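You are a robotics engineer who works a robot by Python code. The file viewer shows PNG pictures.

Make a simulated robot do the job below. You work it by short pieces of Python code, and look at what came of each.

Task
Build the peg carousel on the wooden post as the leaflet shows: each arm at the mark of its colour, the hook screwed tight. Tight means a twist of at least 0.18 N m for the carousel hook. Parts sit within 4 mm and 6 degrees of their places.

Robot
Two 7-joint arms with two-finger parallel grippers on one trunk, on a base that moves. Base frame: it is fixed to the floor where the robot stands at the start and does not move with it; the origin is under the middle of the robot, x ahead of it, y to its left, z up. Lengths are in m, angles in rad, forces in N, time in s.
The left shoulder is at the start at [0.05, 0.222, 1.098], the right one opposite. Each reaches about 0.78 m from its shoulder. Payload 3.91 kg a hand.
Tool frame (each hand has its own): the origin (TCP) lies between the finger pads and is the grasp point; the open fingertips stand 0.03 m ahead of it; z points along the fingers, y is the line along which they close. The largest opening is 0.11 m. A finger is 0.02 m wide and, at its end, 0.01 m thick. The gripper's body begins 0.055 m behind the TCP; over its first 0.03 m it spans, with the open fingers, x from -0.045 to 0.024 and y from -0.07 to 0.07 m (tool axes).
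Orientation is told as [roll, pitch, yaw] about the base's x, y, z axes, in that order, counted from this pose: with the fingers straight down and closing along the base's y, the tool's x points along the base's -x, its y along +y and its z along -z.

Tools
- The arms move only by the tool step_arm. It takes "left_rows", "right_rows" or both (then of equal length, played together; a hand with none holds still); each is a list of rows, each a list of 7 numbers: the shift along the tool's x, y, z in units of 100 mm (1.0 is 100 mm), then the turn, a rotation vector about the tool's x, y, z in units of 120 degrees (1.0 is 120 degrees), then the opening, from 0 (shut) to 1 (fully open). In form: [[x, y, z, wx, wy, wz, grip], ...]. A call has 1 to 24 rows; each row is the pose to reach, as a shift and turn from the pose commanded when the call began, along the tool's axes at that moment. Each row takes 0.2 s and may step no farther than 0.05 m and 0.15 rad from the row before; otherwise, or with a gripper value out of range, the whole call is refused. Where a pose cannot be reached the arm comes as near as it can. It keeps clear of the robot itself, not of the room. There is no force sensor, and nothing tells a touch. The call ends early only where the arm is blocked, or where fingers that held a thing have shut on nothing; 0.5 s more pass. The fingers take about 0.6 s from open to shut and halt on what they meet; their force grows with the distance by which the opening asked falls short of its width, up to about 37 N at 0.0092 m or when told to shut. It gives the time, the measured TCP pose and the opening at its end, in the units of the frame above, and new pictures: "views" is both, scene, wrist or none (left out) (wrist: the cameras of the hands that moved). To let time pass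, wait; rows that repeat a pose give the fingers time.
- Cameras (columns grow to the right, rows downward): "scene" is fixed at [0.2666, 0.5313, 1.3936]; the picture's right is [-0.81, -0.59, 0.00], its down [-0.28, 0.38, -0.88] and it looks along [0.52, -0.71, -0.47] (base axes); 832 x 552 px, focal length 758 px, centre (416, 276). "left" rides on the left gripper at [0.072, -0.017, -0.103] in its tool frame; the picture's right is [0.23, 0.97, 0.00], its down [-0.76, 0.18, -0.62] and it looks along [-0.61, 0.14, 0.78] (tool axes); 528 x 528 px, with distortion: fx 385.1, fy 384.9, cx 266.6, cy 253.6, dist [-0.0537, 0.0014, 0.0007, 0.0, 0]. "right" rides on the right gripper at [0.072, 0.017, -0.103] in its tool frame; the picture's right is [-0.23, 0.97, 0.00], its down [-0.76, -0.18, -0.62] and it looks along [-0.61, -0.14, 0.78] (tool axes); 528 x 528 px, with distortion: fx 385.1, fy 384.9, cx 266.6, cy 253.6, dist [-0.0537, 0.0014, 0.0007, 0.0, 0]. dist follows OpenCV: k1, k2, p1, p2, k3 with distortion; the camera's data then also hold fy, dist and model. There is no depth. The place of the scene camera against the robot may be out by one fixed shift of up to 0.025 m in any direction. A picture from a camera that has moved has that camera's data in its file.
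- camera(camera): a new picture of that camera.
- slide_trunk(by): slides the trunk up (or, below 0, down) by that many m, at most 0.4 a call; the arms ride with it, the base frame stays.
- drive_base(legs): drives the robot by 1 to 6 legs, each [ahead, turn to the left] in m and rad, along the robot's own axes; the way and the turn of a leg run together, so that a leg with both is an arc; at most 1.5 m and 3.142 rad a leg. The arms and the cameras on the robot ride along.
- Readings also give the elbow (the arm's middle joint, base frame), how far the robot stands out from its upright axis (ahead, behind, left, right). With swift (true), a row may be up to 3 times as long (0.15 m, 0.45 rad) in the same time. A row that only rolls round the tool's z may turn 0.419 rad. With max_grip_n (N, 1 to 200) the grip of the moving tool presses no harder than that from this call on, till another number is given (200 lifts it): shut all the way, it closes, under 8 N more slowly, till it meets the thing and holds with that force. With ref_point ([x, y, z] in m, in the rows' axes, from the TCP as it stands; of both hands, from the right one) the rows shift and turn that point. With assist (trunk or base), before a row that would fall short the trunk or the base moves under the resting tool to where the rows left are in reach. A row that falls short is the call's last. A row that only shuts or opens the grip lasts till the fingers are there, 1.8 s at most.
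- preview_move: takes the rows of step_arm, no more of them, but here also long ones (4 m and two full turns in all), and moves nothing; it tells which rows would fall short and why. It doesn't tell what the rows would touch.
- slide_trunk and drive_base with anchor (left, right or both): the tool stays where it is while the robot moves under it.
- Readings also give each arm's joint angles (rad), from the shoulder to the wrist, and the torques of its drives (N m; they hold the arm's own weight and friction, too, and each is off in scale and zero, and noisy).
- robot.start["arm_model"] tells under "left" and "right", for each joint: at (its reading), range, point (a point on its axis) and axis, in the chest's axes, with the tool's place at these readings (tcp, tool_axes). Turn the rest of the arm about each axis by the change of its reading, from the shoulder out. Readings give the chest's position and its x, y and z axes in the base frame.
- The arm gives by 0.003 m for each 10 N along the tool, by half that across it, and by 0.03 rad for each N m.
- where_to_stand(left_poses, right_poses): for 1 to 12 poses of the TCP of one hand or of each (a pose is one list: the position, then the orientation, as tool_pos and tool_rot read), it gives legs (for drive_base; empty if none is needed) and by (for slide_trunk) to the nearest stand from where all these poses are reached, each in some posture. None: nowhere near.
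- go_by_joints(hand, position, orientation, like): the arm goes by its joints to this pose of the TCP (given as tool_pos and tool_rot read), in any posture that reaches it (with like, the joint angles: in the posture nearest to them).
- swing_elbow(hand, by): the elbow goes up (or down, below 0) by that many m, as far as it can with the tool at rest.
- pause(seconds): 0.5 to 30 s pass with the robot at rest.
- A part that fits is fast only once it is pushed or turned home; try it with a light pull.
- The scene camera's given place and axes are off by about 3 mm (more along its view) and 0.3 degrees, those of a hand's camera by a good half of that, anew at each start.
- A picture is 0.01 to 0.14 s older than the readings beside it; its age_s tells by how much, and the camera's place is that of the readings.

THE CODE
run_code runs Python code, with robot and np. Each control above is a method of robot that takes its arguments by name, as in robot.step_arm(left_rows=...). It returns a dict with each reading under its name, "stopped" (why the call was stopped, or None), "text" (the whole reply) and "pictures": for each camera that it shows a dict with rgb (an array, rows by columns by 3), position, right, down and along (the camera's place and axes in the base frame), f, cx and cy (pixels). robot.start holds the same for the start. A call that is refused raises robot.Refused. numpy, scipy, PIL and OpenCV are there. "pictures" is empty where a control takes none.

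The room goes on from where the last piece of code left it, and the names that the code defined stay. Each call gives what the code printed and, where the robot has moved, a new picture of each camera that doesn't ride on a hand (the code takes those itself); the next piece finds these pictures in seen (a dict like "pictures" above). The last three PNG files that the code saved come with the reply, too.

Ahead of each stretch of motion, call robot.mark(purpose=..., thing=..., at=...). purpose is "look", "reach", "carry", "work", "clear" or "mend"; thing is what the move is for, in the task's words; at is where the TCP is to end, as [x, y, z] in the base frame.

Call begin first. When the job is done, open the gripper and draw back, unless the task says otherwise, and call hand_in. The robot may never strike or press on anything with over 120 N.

Request:
begin()

```text
The code runs in /workdir/runs/start0.
time_s: 0.0
left_tool_pos: [0.3414, 0.0291, 1.0881]
left_tool_rot: [0.001, 0.0, 0.002]
left_opening: 0.1099
left_joint angles: [1.847, 0.33, -1.255, 1.812, 1.939, -1.885, 1.585]
left_joint torques: [8.47, 0.52, 3.9, -0.84, 0.2, -0.02, 0.03]
left_elbow: [0.3234, 0.3012, 1.1832]
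right_tool_pos: [0.3588, -0.2961, 1.1401]
right_tool_rot: [0.002, 0.0, 0.001]
right_opening: 0.11
right_joint angles: [-0.192, 2.313, 0.555, 1.812, -0.798, 1.625, -2.592]
right_joint torques: [6.67, 5.74, 4.43, -4.07, -0.02, 0.04, 0.01]
right_elbow: [0.1068, -0.4329, 1.2975]
trunk travel left (down, up): [-0.34, 0.143]
robot x, y, heading: [-0.0012, 0.0045, -0.002]
stands out: [0.405, 0.293, 0.361, 0.509]
chest position: [-0.0014, 0.0005, 1.0978]
chest axes: [[1.0, 0.0, 0.0], [0.0, 1.0, 0.0], [0.0, 0.0, 1.0]]
at 0 s; pictures: scene
```

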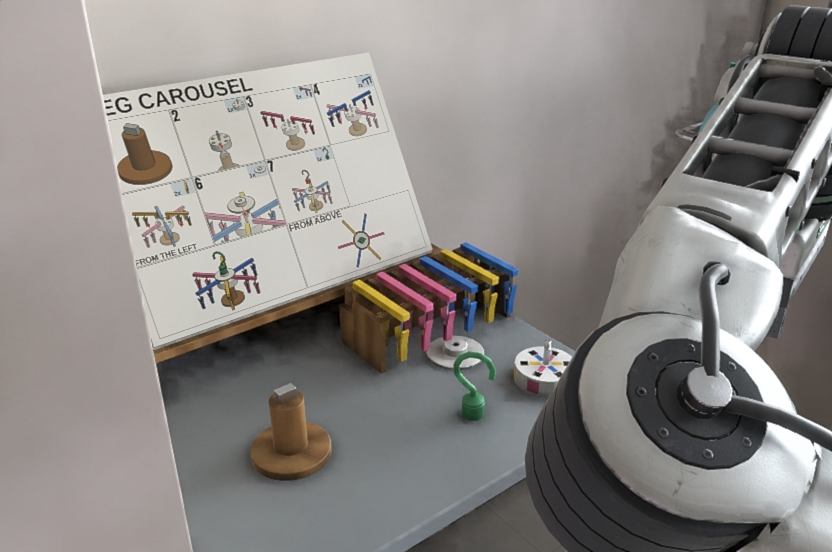

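```python
from PIL import Image
import cv2, json
print(robot.start.keys())
print(robot.start['text'])
print(robot.start['arm_model'])
P={}
for c in ['scene','left','right']:
    r=robot.camera(camera=c)
    p=r['pictures'][c]; P[c]=p
    print(c,{k:v for k,v in p.items() if k!='rgb'})
    Image.fromarray(p['rgb']).save(f'{c}0.png')
im=Image.fromarray(P['scene']['rgb'])
im.crop((90,40,450,360)).resize((1440,1280),Image.LANCZOS).save('leaf.png')
```

```text
dict_keys(['stopped', 'text', 'time_s', 'left_tool_pos', 'left_tool_rot', 'left_opening', 'left_joint angles', 'left_joint torques', 'left_elbow', 'right_tool_pos', 'right_tool_rot', 'right_opening', 'right_joint angles', 'right_joint torques', 'right_elbow', 'trunk travel left (down, up)', 'robot x, y, heading', 'stands out', 'chest position', 'chest axes', 'pictures', 'arm_model'])
time_s: 0.0
left_tool_pos: [0.3414, 0.0291, 1.0881]
left_tool_rot: [0.001, 0.0, 0.002]
left_opening: 0.1099
left_joint angles: [1.847, 0.33, -1.255, 1.812, 1.939, -1.885, 1.585]
left_joint torques: [8.47, 0.52, 3.9, -0.84, 0.2, -0.02, 0.03]
left_elbow: [0.3234, 0.3012, 1.1832]
right_tool_pos: [0.3588, -0.2961, 1.1401]
right_tool_rot: [0.002, 0.0, 0.001]
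right_opening: 0.11
right_joint angles: [-0.192, 2.313, 0.555, 1.812, -0.798, 1.625, -2.592]
right_joint torques: [6.67, 5.74, 4.43, -4.07, -0.02, 0.04, 0.01]
right_elbow: [0.1068, -0.4329, 1.2975]
trunk travel left (down, up): [-0.34, 0.143]
robot x, y, heading: [-0.0012, 0.0045, -0.002]
stands out: [0.405, 0.293, 0.361, 0.509]
chest position: [-0.0014, 0.0005, 1.0978]
chest axes: [[1.0, 0.0, 0.0], [0.0, 1.0, 0.0], [0.0, 0.0, 1.0]]
{'left': {'at': [1.84656, 0.32987, -1.25559, 1.81235, 1.93854, -1.88513, 1.58476], 'range': [[-1.15192, 2.96706], [-0.40143, 2.56563], [-2.56563, 2.56563], [0.03491, 2.51327], [-2.86234, 2.86234], [-2.00713, 2.00713], [-3.00197, 3.00197]], 'point': [[0.05, 0.1578, 0.0], [0.05, 0.2222, 0.0], [0.1313, 0.2512, 0.023], [0.3252, 0.3007, 0.0843], [0.3427, 0.215, 0.1196], [0.3404, 0.0288, 0.1802], [0.3404, 0.0288, 0.1252]], 'axis': [[0.0, -1.0, 0.0], [-0.2722, 0.0, 0.9622], [-0.9104, -0.3239, -0.2575], [0.3554, -0.2933, -0.8875], [0.012, 0.9508, -0.3094], [-0.9999, 0.0127, 0.0005], [0.0005, 0.0003, 1.0]], 'slides': [False, False, False, False, False, False, False], 'tcp': [0.3403, 0.0287, -0.0098], 'tool_axes': [[-1.0, -0.0013, 0.0005], [-0.0013, 1.0, -0.0003], [-0.0005, -0.0003, -1.0]]}, 'right': {'at': [-0.19181, 2.31291, 0.55449, 1.81252, -0.79831, 1.62438, -2.59234], 'range': [[-1.15192, 2.96706], [-0.40143, 2.56563], [-2.56563, 2.56563], [0.03491, 2.51327], [-2.86234, 2.86234], [-2.00713, 2.00713], [-3.00197, 3.00197]], 'point': [[0.05, -0.1578, 0.0], [0.05, -0.2222, 0.0], [0.0615, -0.288, 0.0592], [0.1065, -0.4345, 0.2018], [0.1918, -0.399, 0.2207], [0.3585, -0.2968, 0.2312], [0.3585, -0.2967, 0.1762]], 'axis': [[0.0, -1.0, 0.0], [-0.9817, 0.0, 0.1906], [0.1288, -0.737, 0.6635], [-0.3974, 0.5746, 0.7154], [0.8513, 0.5219, 0.0537], [-0.5227, 0.8525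, 0.0004], [0.0, 0.0004, -1.0]], 'slides': [False, False, False, False, False, False, False], 'tcp': [0.3585, -0.2967, 0.0412], 'tool_axes': [[-1.0, -0.0007, 0.0], [-0.0007, 1.0, 0.0004], [0.0, 0.0004, -1.0]]}}
scene {'position': array([0.2666, 0.5313, 1.3936]), 'right': array([-0.809 , -0.5878,  0.    ]), 'down': array([-0.2762,  0.3801, -0.8827]), 'along': array([ 0.5189, -0.7141, -0.4699]), 'f': 758.3, 'cx': 416.0, 'cy': 276.0, 'age_s': 0.029}
left {'position': array([0.2688, 0.0119, 1.1914]), 'right': array([-2.285e-01,  9.736e-01,  4.000e-04]), 'down': array([0.762 , 0.1787, 0.6225]), 'along': array([ 0.6059,  0.1425, -0.7826]), 'f': 385.1, 'cx': 266.6, 'cy': 253.6, 'fy': 384.9, 'dist': array([-0.0537,  0.0014,  0.0007,  0.    ,  0.    ]), 'model': 'radial', 'age_s': 0.018}
right {'position': array([ 0.2865, -0.2805,  1.2432]), 'right': array([2.259e-01, 9.741e-01, 1.000e-04]), 'down': array([ 0.7622, -0.1769,  0.6226]), 'along': array([ 0.6065, -0.1405, -0.7825]), 'f': 385.1, 'cx': 266.6, 'cy': 253.6, 'fy': 384.9, 'dist': array([-0.0537,  0.0014,  0.0007,  0.    ,  0.    ]), 'model': 'radial', 'age_s': 0.03}
at 0 s; pictures: left0.png, right0.png, leaf.png
```

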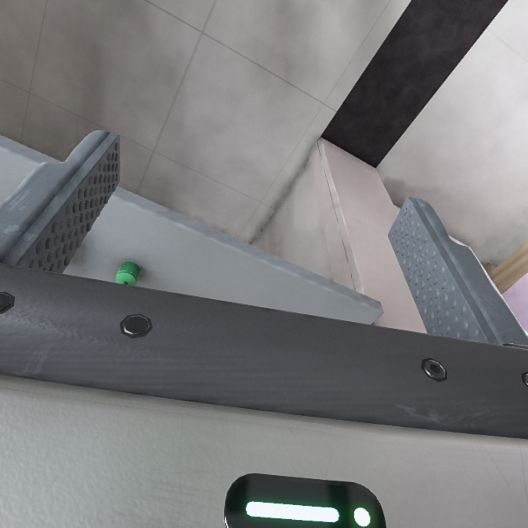

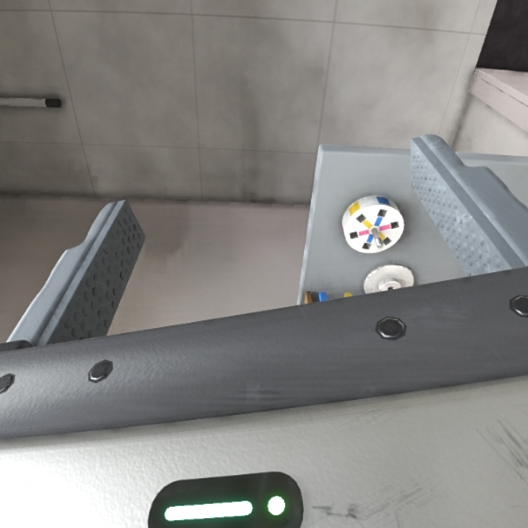

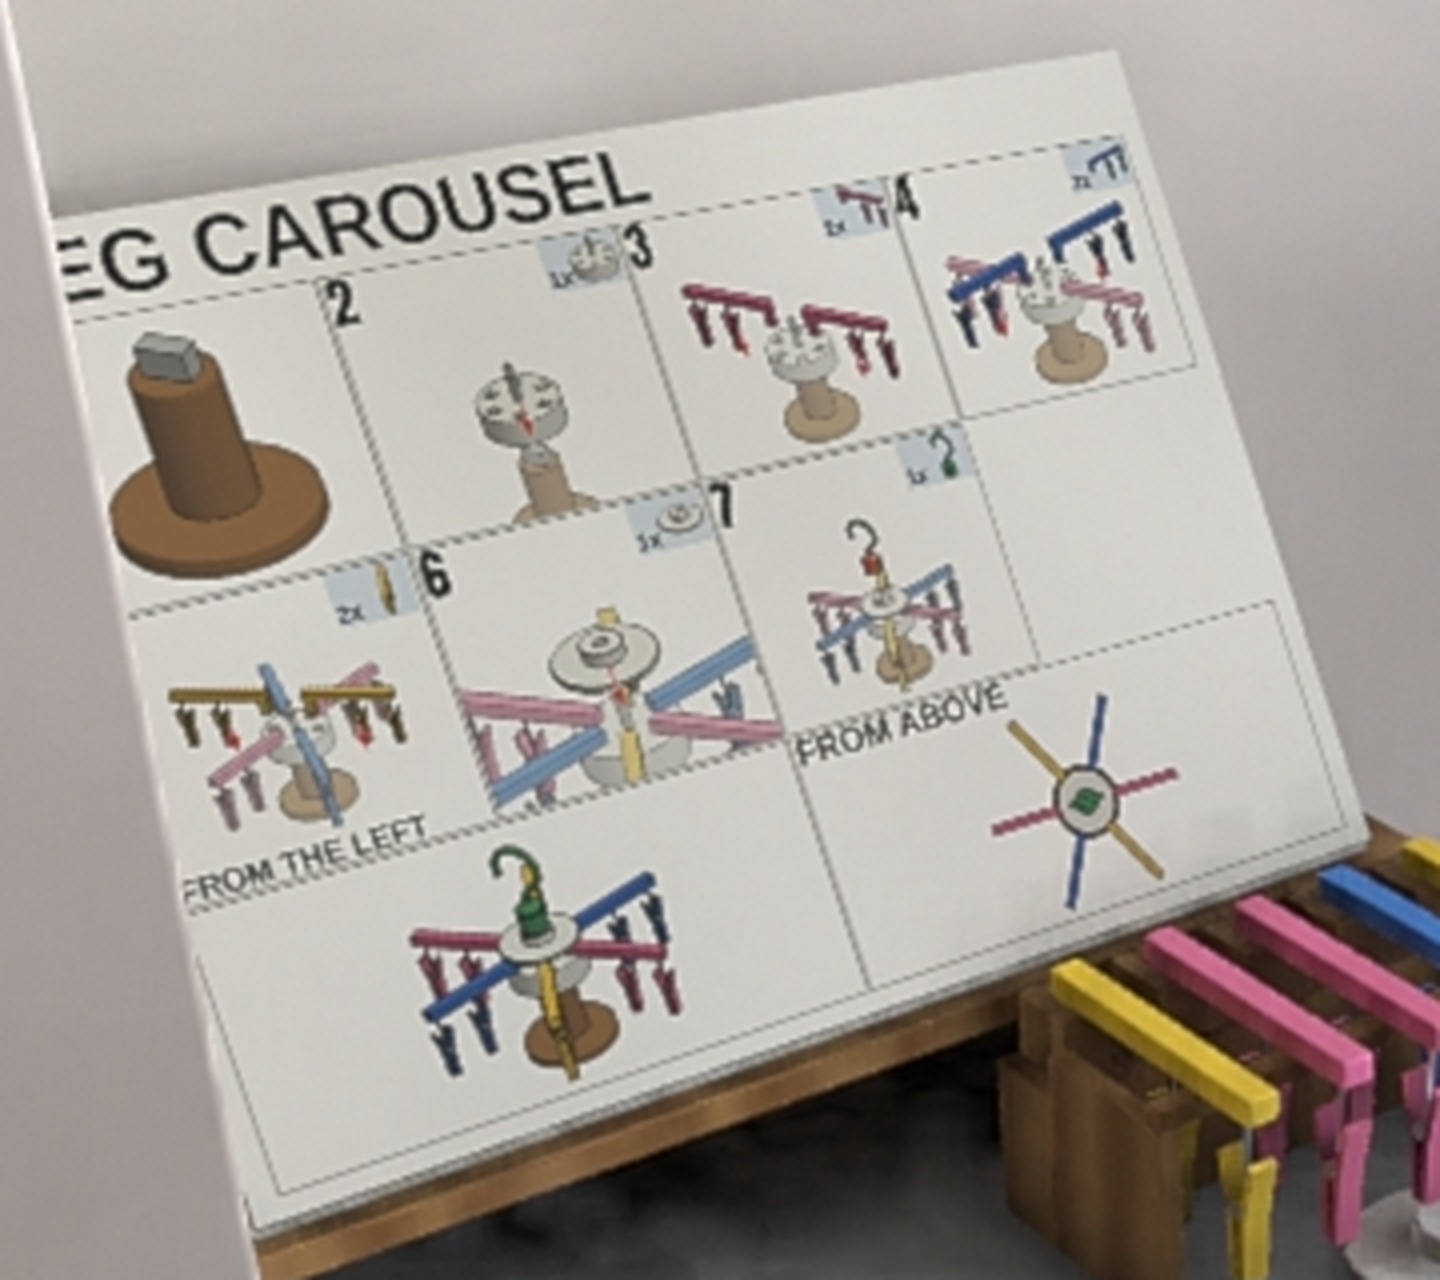

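```python
def crop(p,box,s,name):
    im=Image.fromarray(p['rgb'] if isinstance(p,dict) else p)
    im.crop(box).resize((int((box[2]-box[0])*s),int((box[3]-box[1])*s)),Image.BICUBIC).save(name)
def avgpic(c,n=6):
    ps=[robot.camera(camera=c)['pictures'][c] for i in range(n)]
    p=dict(ps[-1]); p['rgb']=np.mean([q['rgb'].astype(float) for q in ps],0).round().astype(np.uint8)
    return p
S0=avgpic('scene'); R0=avgpic('right'); L0=avgpic('left')
print(np.abs(S0['rgb'].astype(int)-P['scene']['rgb']).mean())
crop(S0,(330,230,590,430),5.5,'a.png')
crop(S0,(230,370,350,490),9,'b.png')
crop(R0,(290,170,450,320),8,'c.png')
```

```text
0.6313202573392791
at 0 s; pictures: a.png, b.png, c.png
```

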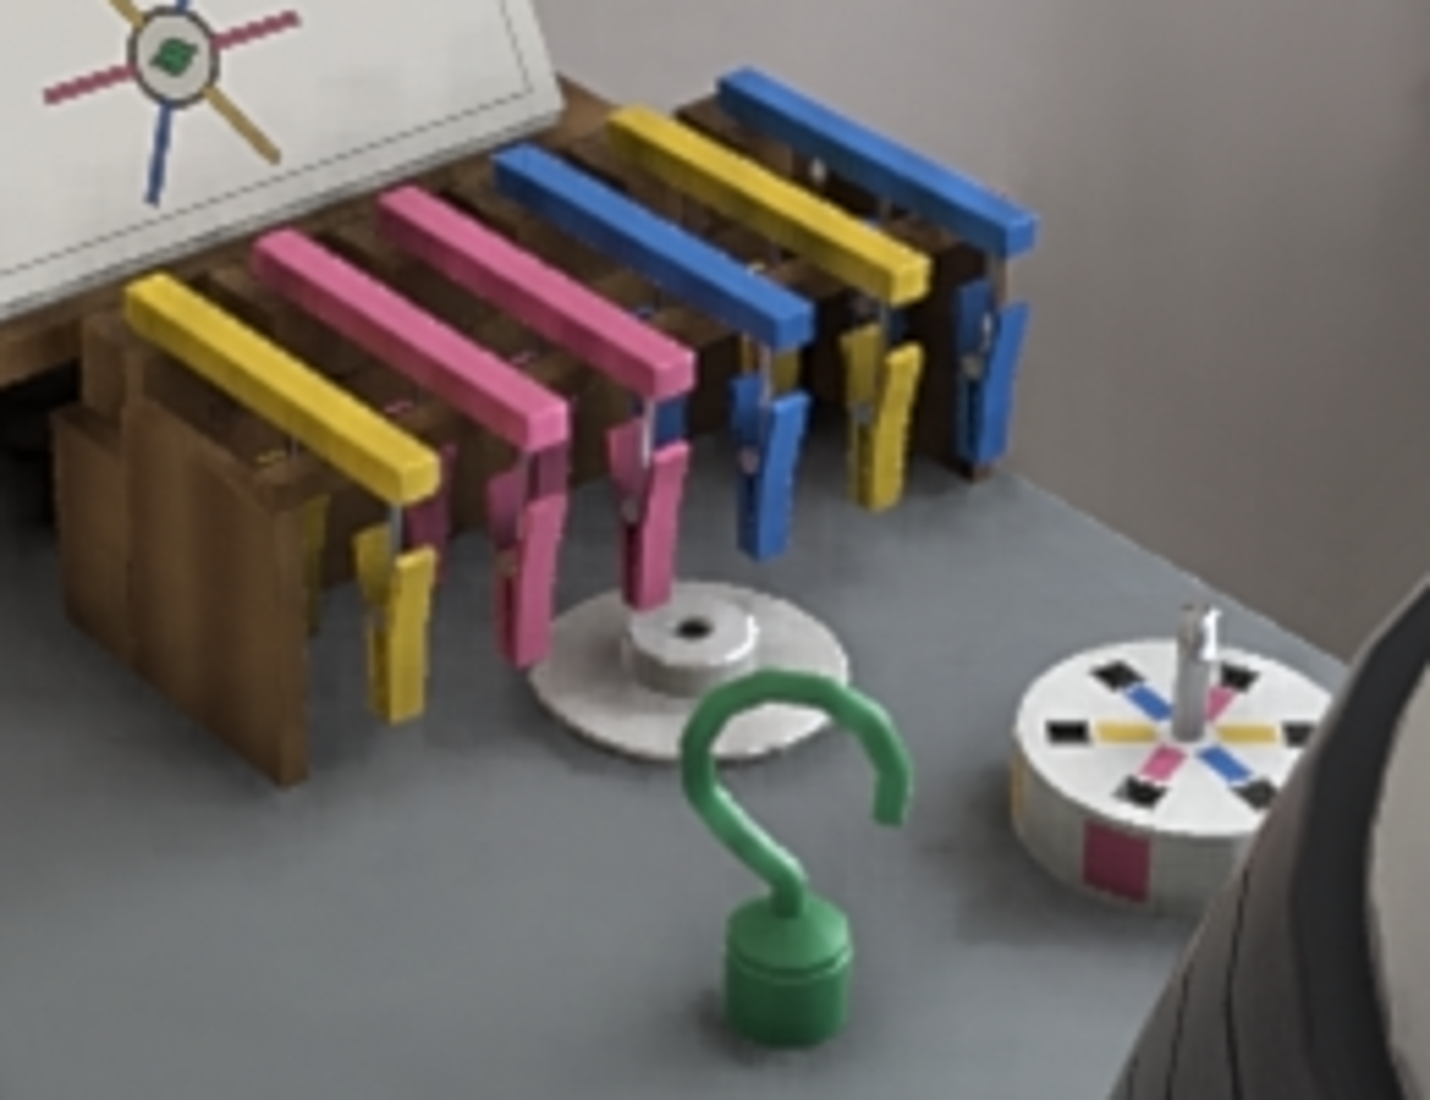

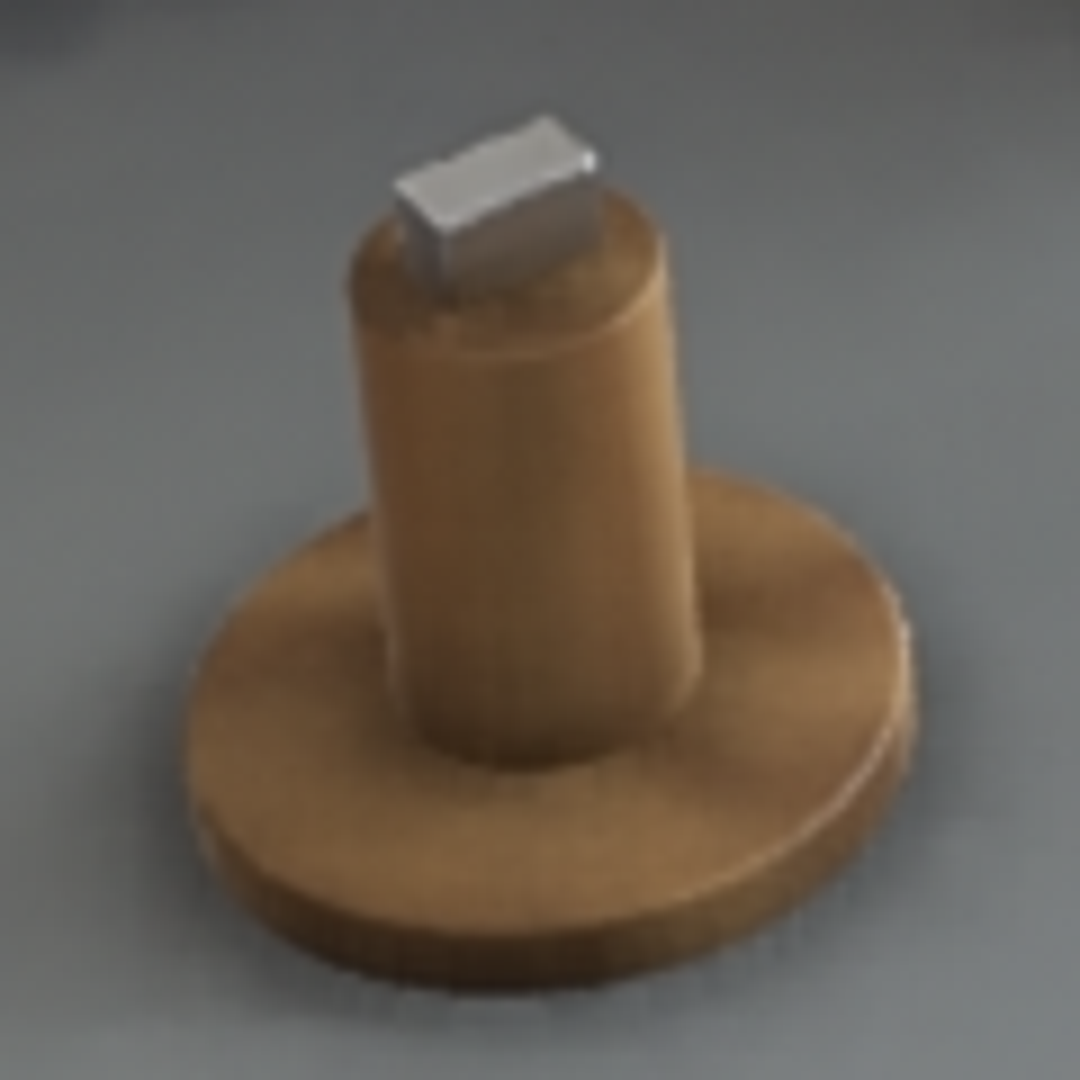

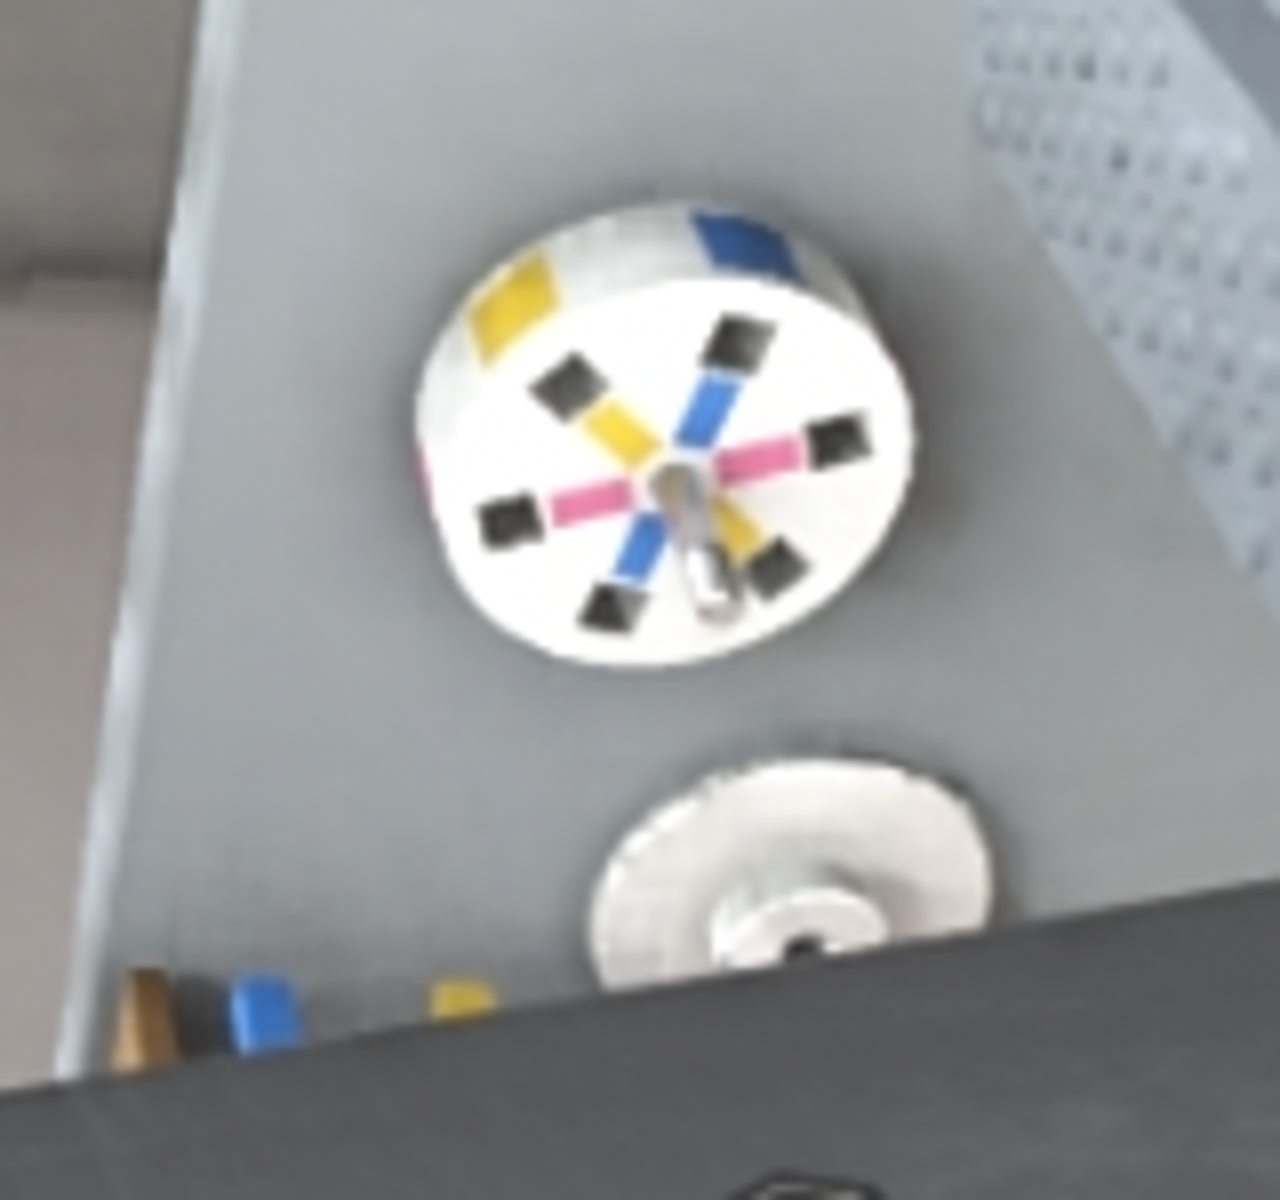

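```python
from scipy.spatial.transform import Rotation as Rot
from scipy.optimize import least_squares
np.set_printoptions(precision=4,suppress=True,linewidth=160)
def camR(p):
    M=np.stack([p['right'],p['down'],p['along']],1).astype(float)
    U,_,Vt=np.linalg.svd(M); return U@Vt
# continuous picture coordinates (pixel centre at +0.5)
def ray(p,uv):
    uv=np.array(uv,float)
    if 'dist' in p:
        K=np.array([[p['f'],0,p['cx']],[0,p['fy'],p['cy']],[0,0,1]])
        xy=cv2.undistortPoints(uv.reshape(1,1,2),K,np.array(p['dist'],float)).ravel()
    else: xy=(uv-[p['cx'],p['cy']])/p['f']
    d=camR(p)@np.array([xy[0],xy[1],1]); return np.array(p['position'],float),d/np.linalg.norm(d)
def proj(p,X):
    X=np.atleast_2d(np.array(X,float)); c=(X-p['position'])@camR(p)
    x=c[:,0]/c[:,2]; y=c[:,1]/c[:,2]
    if 'dist' in p:
        k1,k2,p1,p2,k3=p['dist']; r2=x*x+y*y; g=1+k1*r2+k2*r2*r2
        x,y=x*g+2*p1*x*y+p2*(r2+2*x*x), y*g+p1*(r2+2*y*y)+2*p2*x*y
    return np.stack([p['cx']+p['f']*x,p['cy']+p.get('fy',p['f'])*y],1)
def onz(p,uv,z):
    o,d=ray(p,uv); return o+d*(z-o[2])/d[2]
def tri(*obs):
    A=np.zeros((3,3));b=np.zeros(3);rs=[ray(p,uv) for p,uv in obs]
    for o,d in rs:
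        M=np.eye(3)-np.outer(d,d);A+=M;b+=M@o
    X=np.linalg.solve(A,b)
    return X,[round(float(np.linalg.norm(np.cross(X-o,d))),4) for o,d in rs]
a=lambda x,y:(330+x/5.5,230+y/5.5)
b=lambda x,y:(230+x/9,370+y/9)
c=lambda x,y:(290+x/8,170+y/8)
for n,s,r in [('ctr',(1188,735),(678,482)),('pink+y',(1140,793),(838,440)),('yel',(1068,732),(777,568)),('blue',(1116,676),(612,608)),('pink-y',(1236,678),(510,520)),('blue2',(1255,793),(738,343)),('stud',(1198,612),(718,605)),('cap',(693,629),(801,948))]:
    print(n,tri((S0,a(*s)),(R0,c(*r))))
crop(L0,(90,230,170,310),10,'c.png')
crop(S0,(100,80,260,200),9,'a.png')
crop(S0,(240,70,400,220),9,'b.png')
```

```text
ctr (array([ 0.5977, -0.2093,  0.8413]), [0.0045, 0.0045])
pink+y (array([ 0.5962, -0.1835,  0.8403]), [0.0047, 0.0047])
yel (array([ 0.6202, -0.1941,  0.8407]), [0.0052, 0.0052])
blue (array([ 0.6225, -0.2214,  0.8405]), [0.0051, 0.0051])
pink-y (array([ 0.5992, -0.2365,  0.8415]), [0.0046, 0.0046])
blue2 (array([ 0.5745, -0.1984,  0.8404]), [0.0052, 0.0052])
stud (array([ 0.5984, -0.2103,  0.8736]), [0.005, 0.005])
cap (array([ 0.7209, -0.1906,  0.8308]), [0.0062, 0.0062])
at 0 s; pictures: c.png, a.png, b.png
```

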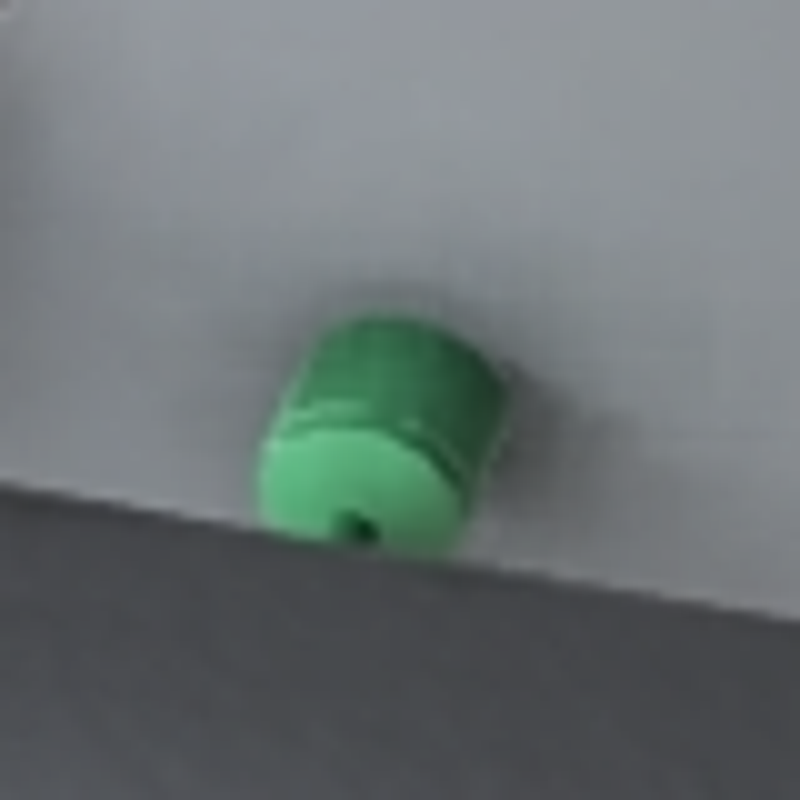

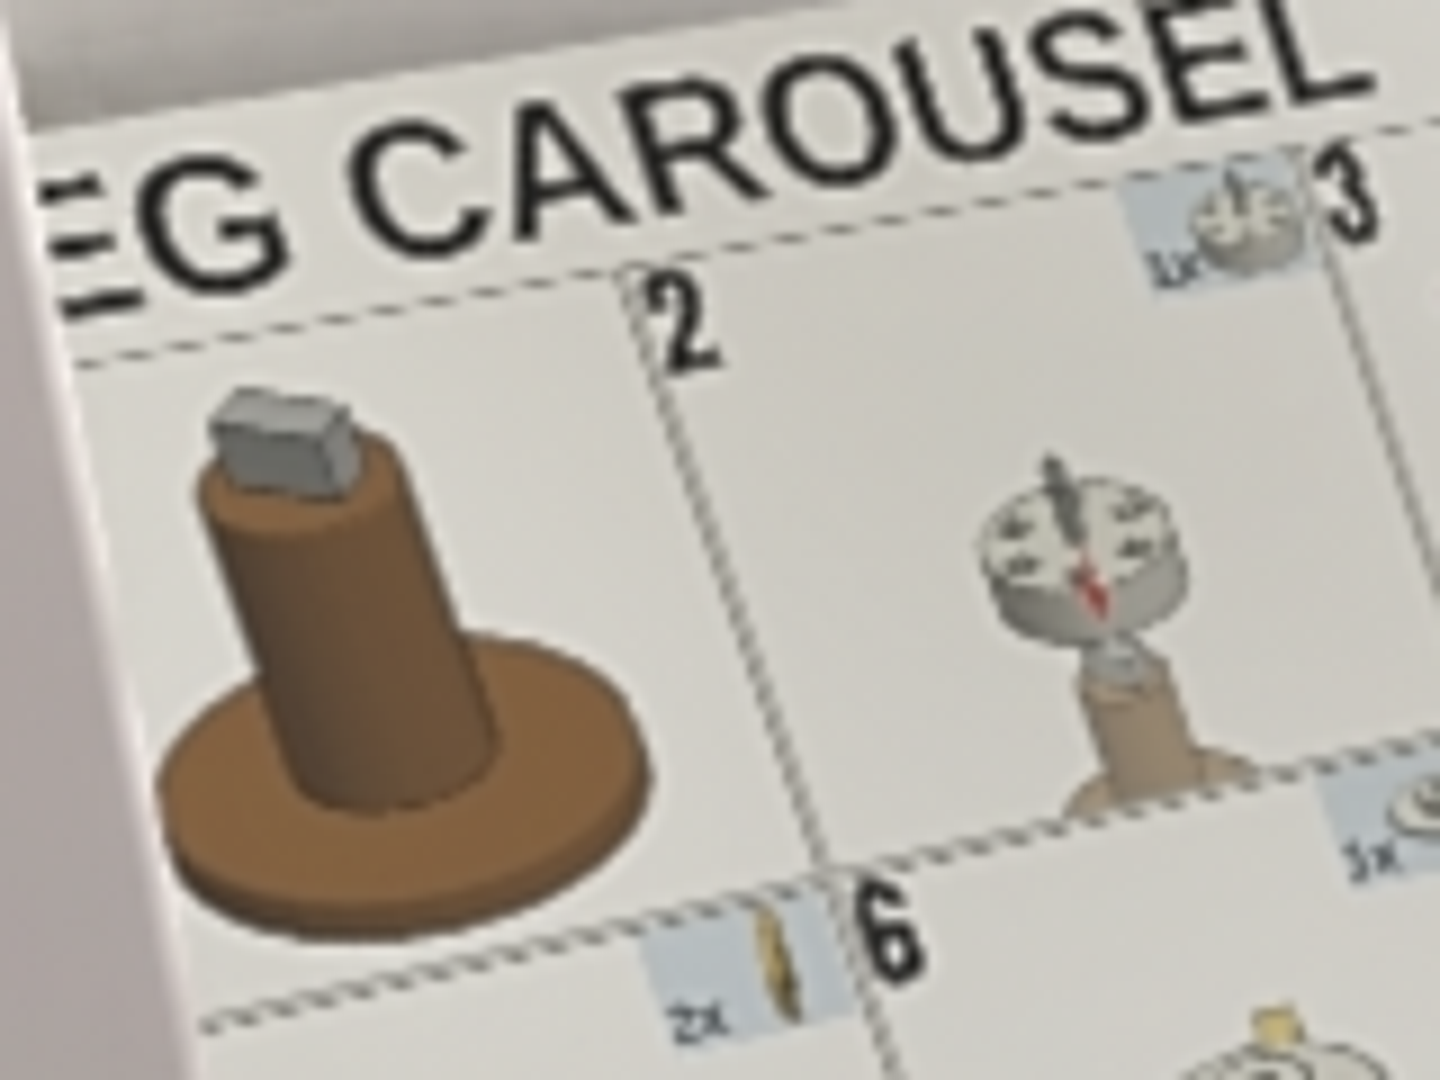

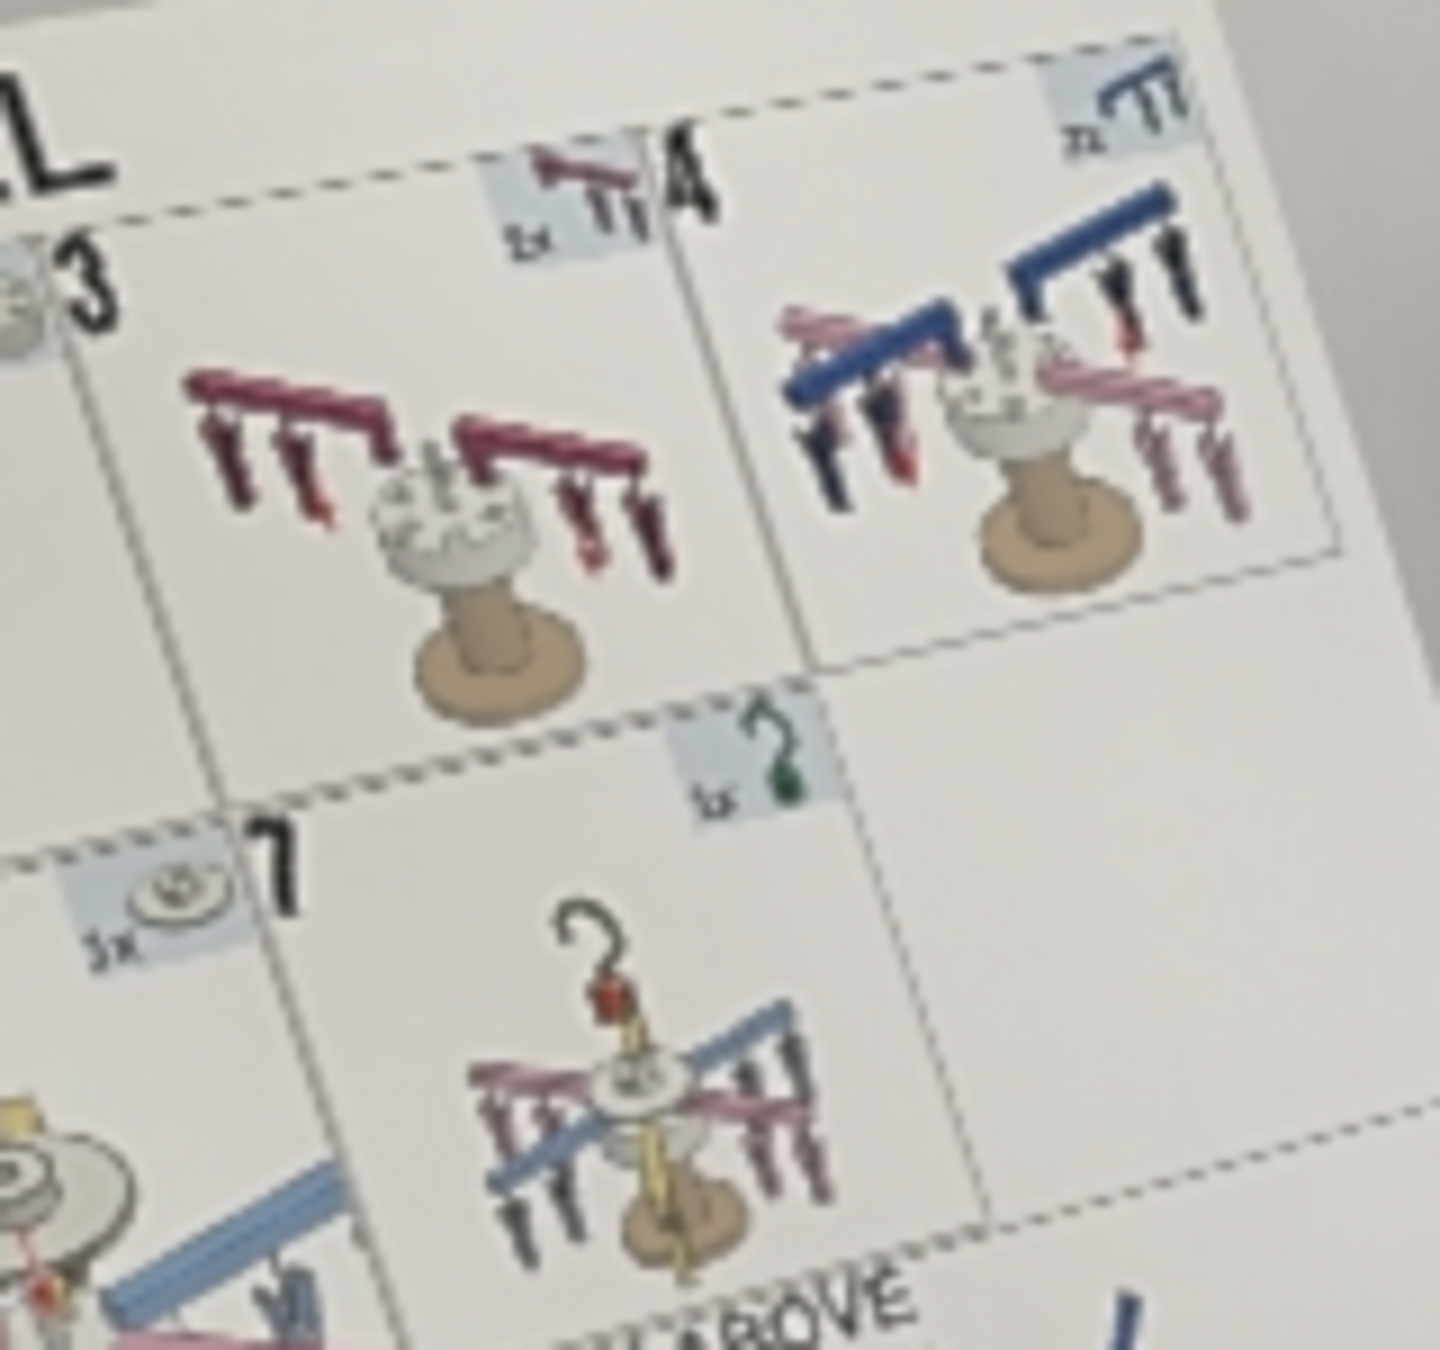

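```python
print('hook neck',tri((S0,a(788,910)),(L0,(125.5,282.8))))
pairs=[(a(*s),R0,c(*r)) for s,r in [((1188,735),(678,482)),((1140,793),(838,440)),((1068,732),(777,568)),((1116,676),(612,608)),((1236,678),(510,520)),((1255,793),(738,343)),((693,629),(801,948))]]+[(a(788,910),L0,(125.5,282.8))]
def shifted(p,s):
    q=dict(p);q['position']=np.array(p['position'])+s;return q
def res(s):
    out=[]
    for su,p,u in pairs:
        o1,d1=ray(shifted(S0,s),su);o2,d2=ray(p,u);n=np.cross(d1,d2);n/=np.linalg.norm(n);out.append((o1-o2)@n/0.002)
    return np.r_[out,s/0.015]
r=least_squares(res,np.zeros(3));print(r.x,r.fun);sh=r.x
S=shifted(S0,sh)
for su,p,u in pairs: print(tri((S,su),(p,u)))
zt=0.815
for z in (0.81,0.82):
    print('z',z)
    print('hook base front',onz(S,a(788,1048),z),'post base front',onz(S,b(530,992),z),'rack corner',onz(S,a(290,785),z),onz(S,a(975,480),z),onz(S,a(65,610),z))
    print('table edge',onz(S,(400,545),z),onz(S,(525,470),z),onz(R0,(320,146),z),onz(L0,(380,303),z))
    print('post base top ctr',onz(S,b(548,690),z+0.012))
print('wall foot',onz(L0,(321,138),0),onz(L0,(376,168),0),onz(L0,(250,243),0))
```

```text
hook neck (array([ 0.6291, -0.0865,  0.8478]), [0.0077, 0.0077])
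[ 0.0006  0.0122 -0.016 ] [-0.4808 -0.2111  0.0066 -0.1191 -0.3877  0.527   0.1851  0.5916  0.0421  0.8108 -1.0667]
(array([ 0.6062, -0.206 ,  0.8219]), [0.0005, 0.0005])
(array([ 0.6043, -0.1793,  0.8214]), [0.0002, 0.0002])
(array([ 0.6289, -0.1903,  0.8219]), [0.0, 0.0])
(array([ 0.6315, -0.2186,  0.8213]), [0.0001, 0.0001])
(array([ 0.608 , -0.2343,  0.8217]), [0.0004, 0.0004])
(array([ 0.5824, -0.1947,  0.821 ]), [0.0005, 0.0005])
(array([ 0.7309, -0.187 ,  0.8128]), [0.0002, 0.0002])
(array([ 0.6423, -0.0896,  0.8253]), [0.0006, 0.0006])
z 0.81
hook base front [ 0.6276 -0.0667  0.81  ] post base front [0.7326 0.1318 0.81  ] rack corner [ 0.7731 -0.08    0.81  ] [ 0.7127 -0.294   0.81  ] [ 0.8649 -0.106   0.81  ]
table edge [0.5847 0.1326 0.81  ] [ 0.538  -0.0287  0.81  ] [ 0.4782 -0.2601  0.81  ] [0.6145 0.2584 0.81  ]
post base top ctr [0.7577 0.1017 0.822 ]
z 0.82
hook base front [ 0.6212 -0.056   0.82  ] post base front [0.7244 0.1391 0.82  ] rack corner [ 0.7642 -0.069   0.82  ] [ 0.7048 -0.2792  0.82  ] [ 0.8544 -0.0945  0.82  ]
table edge [0.5791 0.1398 0.82  ] [ 0.5333 -0.0187  0.82  ] [ 0.4737 -0.2606  0.82  ] [0.6054 0.2519 0.82  ]
post base top ctr [0.7489 0.1096 0.832 ]
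wall foot [0.6898 0.2904 0.    ] [0.7465 0.5043 0.    ] [1.1548 0.1543 0.    ]
at 0 s; pictures: none, as the robot has not moved
```

```python
zt=0.797
th=np.radians(-15)
def T(p): 
    p=np.array(p,float); return np.r_[p[0]*np.cos(th)+p[1]*np.sin(th),-p[0]*np.sin(th)+p[1]*np.cos(th),p[2:]]
pb=onz(S,b(548,690),zt+0.01); print('post',pb,T(pb))
def onvert(p,uv,xy):
    o,d=ray(p,uv); t=((np.array(xy[:2])-o[:2])@d[:2])/(d[:2]@d[:2]); return o+t*d
kt=onvert(S,b(497,171),pb);print('key top',kt, 'post top',onvert(S,b(507,268),pb))
kc=[onz(S,b(*u),kt[2]) for u in [(393,184),(447,230),(598,158),(547,114)]];print(np.array(kc))
d=kc[1]-kc[2]+kc[0]-kc[3];print(np.degrees(np.arctan2(d[1],d[0])),np.linalg.norm(d)/2,np.linalg.norm(kc[0]-kc[1]))
rc=onz(S,a(290,785),zt);print('rack corner',rc,T(rc),onvert(S,a(285,497),rc))
for z in (0.875,0.885):
  for u,v in [((145,283),(418,465)),((272,236),(548,410)),((400,195),(672,358)),((513,152),(790,308)),((630,113),(908,263)),((737,76),(1017,218))]:
    A=onz(S,a(*u),z);B=onz(S,a(*v),z);print(A,B,T(A),np.linalg.norm(A-B),np.degrees(np.arctan2(*(B-A)[1::-1])))
print('door',[T(onz(L0,u,0)) for u in [(321,138),(376,168),(410,0),(510,0),(250,243)]])
print('back wall',[T(onz(R0,u,0)) for u in [(0,197),(300,205),(470,92)]])
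print('leaflet low',[T(onz(S,u,0.85)) for u in [(156,347),(432,249)]])
def pose(x,y,z,yaw): return [x,y,z,0,0,np.radians(yaw)]
ps=[pose(pb[0]+0.07*np.cos(np.radians(y)),pb[1]+0.07*np.sin(np.radians(y)),0.94,y) for y in (75,135,-165,-105,-45,15)]+[pose(0.606,-0.206,0.83,-80),pose(0.79,-0.31,0.89,165),pose(0.83,-0.11,0.89,165)]
print(robot.where_to_stand(right_poses=ps)['text'])
print(robot.where_to_stand(left_poses=ps)['text'])
```

```text
post [0.771  0.0898 0.807 ] [0.7214 0.2862 0.807 ]
key top [0.7709 0.0897 0.8868] post top [0.7709 0.0897 0.8725]
[[0.7791 0.0988 0.8868]
 [0.7674 0.1015 0.8868]
 [0.7629 0.0807 0.8868]
 [0.7742 0.0779 0.8868]]
77.26474030795308 0.021397096312573107 0.011957676251516955
rack corner [ 0.7847 -0.0943  0.797 ] [0.7824 0.112  0.797 ] [ 0.7843 -0.0946  0.8775]
[ 0.8799 -0.1585  0.875 ] [ 0.7706 -0.1274  0.875 ] [0.8909 0.0746 0.875 ] 0.11367348859489702 164.09109930571867
[ 0.8698 -0.1974  0.875 ] [ 0.7607 -0.1662  0.875 ] [0.8912 0.0344 0.875 ] 0.11347511048882741 164.03412225117992
[ 0.8569 -0.2354  0.875 ] [ 0.7507 -0.2047  0.875 ] [ 0.8886 -0.0056  0.875 ] 0.11057325016169287 163.92371677065506
[ 0.8475 -0.2734  0.875 ] [ 0.7408 -0.2433  0.875 ] [ 0.8894 -0.0447  0.875 ] 0.11082038772258539 164.23809191220045
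[ 0.8354 -0.3116  0.875 ] [ 0.7292 -0.2813  0.875 ] [ 0.8876 -0.0848  0.875 ] 0.11046622884284679 164.05324601223379
[ 0.8244 -0.3485  0.875 ] [ 0.719  -0.3194  0.875 ] [ 0.8866 -0.1233  0.875 ] 0.10940789001521044 164.5501155265787
[ 0.8677 -0.1445  0.885 ] [ 0.7606 -0.114   0.885 ] [0.8755 0.085  0.885 ] 0.11141177818069373 164.09109930571876
[ 0.8578 -0.1827  0.885 ] [ 0.7508 -0.1521  0.885 ] [0.8758 0.0456 0.885 ] 0.11121734711481784 164.03412225117995
[ 0.8452 -0.2199  0.885 ] [ 0.741  -0.1899  0.885 ] [0.8733 0.0064 0.885 ] 0.10837322380097973 163.923716770655
[ 0.836  -0.2572  0.885 ] [ 0.7314 -0.2277  0.885 ] [ 0.874 -0.032  0.885] 0.10861544417667697 164.23809191220045
[ 0.8241 -0.2946  0.885 ] [ 0.72   -0.2649  0.885 ] [ 0.8723 -0.0713  0.885 ] 0.10826833183730998 164.05324601223379
[ 0.8133 -0.3308  0.885 ] [ 0.71   -0.3022  0.885 ] [ 0.8712 -0.109   0.885 ] 0.10723105030260818 164.5501155265786
door [array([0.5912, 0.459 , 0.    ]), array([0.5906, 0.6804, 0.    ]), array([0.1537, 0.4579, 0.    ]), array([0.0167, 0.6932, 0.    ]), array([1.0755, 0.448 , 0.    ])]
back wall [array([ 1.0974, -1.1816,  0.    ]), array([ 1.1005, -0.0457,  0.    ]), array([0.6645, 0.4559, 0.    ])]
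leaflet low [array([0.9459, 0.3446, 0.85  ]), array([ 0.9427, -0.1067,  0.85  ])]
legs: [[0.0, 0.464], [0.3354, 0.0], [0.0, -0.202]]
by: 0.0
legs: [[0.0, -0.644], [0.375, 0.0], [0.0, 0.382]]
by: 0.0
at 0 s; pictures: scene
```

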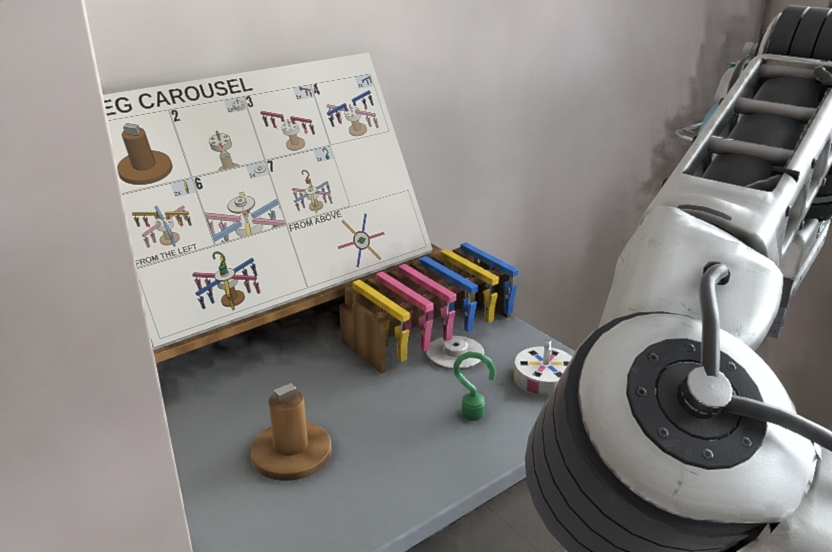

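```python
AM=robot.start['arm_model']
def fk(h,q):
    m=AM[h];R=np.eye(3);t=np.zeros(3);pts=[]
    for i in range(7):
        ax=np.array(m['axis'][i]);ax/=np.linalg.norm(ax);p=np.array(m['point'][i])
        pts.append(R@p+t)
        Ri=Rot.from_rotvec(ax*(q[i]-m['at'][i])).as_matrix()
        t=R@(p-Ri@p)+t;R=R@Ri
    return R@np.array(m['tcp'])+t,R@np.array(m['tool_axes']).T,np.array(pts)
R00=np.diag([-1.,1,-1])
def Rrpy(rpy): return Rot.from_euler('xyz',rpy).as_matrix()@R00
def Rz(d): return Rot.from_euler('z',d,degrees=True).as_matrix()
def Ryaw(d): return Rz(d)@R00
def ik(h,p,R,q0,w=0.01):
    rg=np.array(AM[h]['range']);mid=rg.mean(1);hw=(rg[:,1]-rg[:,0])/2
    def f(q):
        P_,R_,_=fk(h,q);return np.r_[(P_-p)*10,Rot.from_matrix(R_@R.T).as_rotvec()*2,w*((q-mid)/hw)**3]
    r=least_squares(f,np.clip(q0,rg[:,0]+1e-3,rg[:,1]-1e-3),bounds=(rg[:,0],rg[:,1]),max_nfev=60)
    return r.x,np.linalg.norm(r.fun[:6])
for st in [(0.30,0.15,15,0),(0.27,0.11,22,0),(0.24,0.073,34,0),(0.27,0.11,22,0.1)]:
    print(st)
    for p in ps+[pose(0.771,0.09,1.02,200),pose(0.642,-0.09,0.84,200)]:
        Rb=Rz(st[2]);pp=Rb.T@(np.array(p[:3])-[st[0],st[1],1.098+st[3]]);RR=Rb.T@Rrpy(p[3:])
        q0=np.array(AM['right']['at']);q0[6]=((-(p[5])+0.7-np.pi)+np.pi)%(2*np.pi)-np.pi
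        q,e=ik('right',pp,RR,q0);print('  ',np.round(p[:3],2),round(np.degrees(p[5])),q.round(2),round(e,3),(Rb@fk('right',q)[2][3]+[st[0],st[1],1.098+st[3]]).round(2))
```

```text
(0.3, 0.15, 15, 0)
   [0.79 0.16 0.94] 75 [-1.15  2.57  1.11  1.66 -1.2   1.26  3.  ] 0.244 [ 0.68 -0.13  1.2 ]
   [0.72 0.14 0.94] 135 [-1.09  2.57  1.1   1.91 -1.24  1.27  2.24] 0.0 [ 0.67 -0.13  1.21]
   [0.7  0.07 0.94] -165 [-0.86  2.41  0.84  2.11 -1.2   1.16  1.11] 0.0 [ 0.63 -0.19  1.24]
   [0.75 0.02 0.94] -105 [-0.8   2.33  0.7   1.97 -1.18  1.17 -0.2 ] 0.0 [ 0.62 -0.21  1.24]
   [0.82 0.04 0.94] -45 [-0.96  2.45  0.79  1.65 -1.11  1.21 -1.4 ] 0.0 [ 0.65 -0.17  1.22]
   [0.84 0.11 0.94] 15 [-1.15  2.57  1.04  1.5  -1.19  1.3  -2.36] 0.058 [ 0.68 -0.13  1.19]
   [ 0.61 -0.21  0.83] -80 [ 0.57  2.04 -1.2   2.34 -1.67  0.89 -1.07] 0.0 [ 0.42 -0.33  1.2 ]
   [ 0.79 -0.31  0.89] 165 [-0.24  1.87 -0.17  1.46 -1.21  1.21  0.36] 0.0 [ 0.52 -0.32  1.18]
   [ 0.83 -0.11  0.89] 165 [-0.82  2.21  0.41  1.64 -1.13  1.07  0.86] 0.0 [ 0.61 -0.24  1.21]
   [0.77 0.09 1.02] 200 [-0.85  2.5   0.97  1.74 -1.03  1.38  0.79] 0.0 [ 0.64 -0.16  1.25]
   [ 0.64 -0.09  0.84] 200 [-0.36  1.84 -0.06  2.4  -1.72  1.1   0.82] 0.0 [ 0.52 -0.32  1.16]
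(0.27, 0.11, 22, 0)
   [0.79 0.16 0.94] 75 [-1.15  2.57  1.06  1.55 -1.17  1.27  3.  ] 0.193 [ 0.68 -0.12  1.19]
   [0.72 0.14 0.94] 135 [-1.03  2.57  0.99  1.83 -1.18  1.22  2.22] 0.0 [ 0.67 -0.13  1.22]
   [0.7  0.07 0.94] -165 [-0.85  2.39  0.8   2.04 -1.19  1.16  1.13] 0.0 [ 0.64 -0.19  1.24]
   [0.75 0.02 0.94] -105 [-0.78  2.3   0.66  1.92 -1.17  1.17 -0.16] 0.0 [ 0.63 -0.22  1.23]
   [0.82 0.04 0.94] -45 [-0.95  2.42  0.74  1.59 -1.09  1.22 -1.38] 0.0 [ 0.65 -0.18  1.22]
   [0.84 0.11 0.94] 15 [-1.15  2.57  0.99  1.38 -1.15  1.32 -2.37] 0.004 [ 0.68 -0.12  1.19]
   [ 0.61 -0.21  0.83] -80 [ 0.59  2.07 -1.24  2.38 -1.69  0.88 -0.93] 0.0 [ 0.44 -0.35  1.21]
   [ 0.79 -0.31  0.89] 165 [ 0.02  1.89 -0.46  1.5  -1.2   1.18  0.43] 0.0 [ 0.52 -0.34  1.18]
   [ 0.83 -0.11  0.89] 165 [-0.77  2.16  0.35  1.62 -1.13  1.08  0.91] 0.0 [ 0.61 -0.25  1.21]
   [0.77 0.09 1.02] 200 [-0.85  2.48  0.92  1.67 -1.03  1.39  0.81] 0.0 [ 0.64 -0.16  1.25]
   [ 0.64 -0.09  0.84] 200 [-0.32  1.82 -0.09  2.39 -1.71  1.11  0.92] 0.0 [ 0.55 -0.33  1.16]
(0.24, 0.073, 34, 0)
   [0.79 0.16 0.94] 75 [-0.96  2.57  0.7   1.51 -0.98  1.17  3.  ] 0.018 [ 0.67 -0.09  1.23]
   [0.72 0.14 0.94] 135 [-0.9   2.44  0.79  1.84 -1.14  1.17  2.22] 0.0 [ 0.67 -0.12  1.23]
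   [0.7  0.07 0.94] -165 [-0.71  2.25  0.61  2.05 -1.2   1.17  1.17] 0.0 [ 0.65 -0.19  1.24]
   [0.75 0.02 0.94] -105 [-0.61  2.16  0.45  1.94 -1.19  1.2  -0.12] 0.0 [ 0.64 -0.22  1.23]
   [0.82 0.04 0.94] -45 [-0.8   2.27  0.55  1.61 -1.09  1.2  -1.36] 0.0 [ 0.66 -0.18  1.22]
   [0.84 0.11 0.94] 15 [-1.01  2.43  0.76  1.4  -1.07  1.26 -2.38] 0.0 [ 0.68 -0.12  1.21]
   [ 0.61 -0.21  0.83] -80 [-0.96  0.63  1.02  2.41 -2.02  1.82 -1.18] 0.0 [ 0.36 -0.34  0.96]
   [ 0.79 -0.31  0.89] 165 [ 0.47  2.   -1.01  1.55 -1.14  1.12  0.43] 0.0 [ 0.53 -0.34  1.2 ]
   [ 0.83 -0.11  0.89] 165 [-0.48  1.97  0.09  1.66 -1.22  1.15  0.98] 0.0 [ 0.62 -0.27  1.19]
   [0.77 0.09 1.02] 200 [-0.72  2.34  0.74  1.69 -1.03  1.39  0.83] 0.0 [ 0.65 -0.17  1.25]
   [ 0.64 -0.09  0.84] 200 [ 0.25  1.89 -0.73  2.41 -1.71  1.04  0.97] 0.0 [ 0.56 -0.32  1.18]
(0.27, 0.11, 22, 0.1)
   [0.79 0.16 0.94] 75 [-1.15  2.57  0.78  1.66 -1.17  0.89  3.  ] 0.447 [ 0.68 -0.13  1.29]
   [0.72 0.14 0.94] 135 [-1.15  2.57  0.82  1.88 -1.36  0.94  2.28] 0.189 [ 0.68 -0.13  1.29]
   [0.7  0.07 0.94] -165 [-1.08  2.46  0.7   2.02 -1.42  0.94  1.24] 0.0 [ 0.67 -0.16  1.3 ]
   [0.75 0.02 0.94] -105 [-1.01  2.37  0.57  1.9  -1.32  0.92 -0.08] 0.0 [ 0.66 -0.19  1.3 ]
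   [0.82 0.04 0.94] -45 [-1.14  2.47  0.66  1.57 -1.17  0.98 -1.35] 0.0 [ 0.67 -0.16  1.28]
   [0.84 0.11 0.94] 15 [-1.15  2.57  0.7   1.53 -1.13  0.92 -2.35] 0.286 [ 0.68 -0.13  1.29]
   [ 0.61 -0.21  0.83] -80 [ 0.18  1.81 -1.14  2.2  -2.04  0.68 -0.67] 0.0 [ 0.51 -0.35  1.25]
   [ 0.79 -0.31  0.89] 165 [ 0.26  1.58 -0.68  1.42 -1.49  1.16  0.48] 0.0 [ 0.53 -0.35  1.19]
   [ 0.83 -0.11  0.89] 165 [-1.06  2.26  0.32  1.54 -1.09  0.79  0.9 ] 0.0 [ 0.65 -0.22  1.28]
   [0.77 0.09 1.02] 200 [-1.    2.49  0.83  1.74 -1.16  1.16  0.87] 0.0 [ 0.66 -0.15  1.32]
   [ 0.64 -0.09  0.84] 200 [-1.02  2.08  0.14  2.22 -2.01  0.68  1.22] 0.0 [ 0.62 -0.26  1.26]
at 0 s; pictures: none, as the robot has not moved
```

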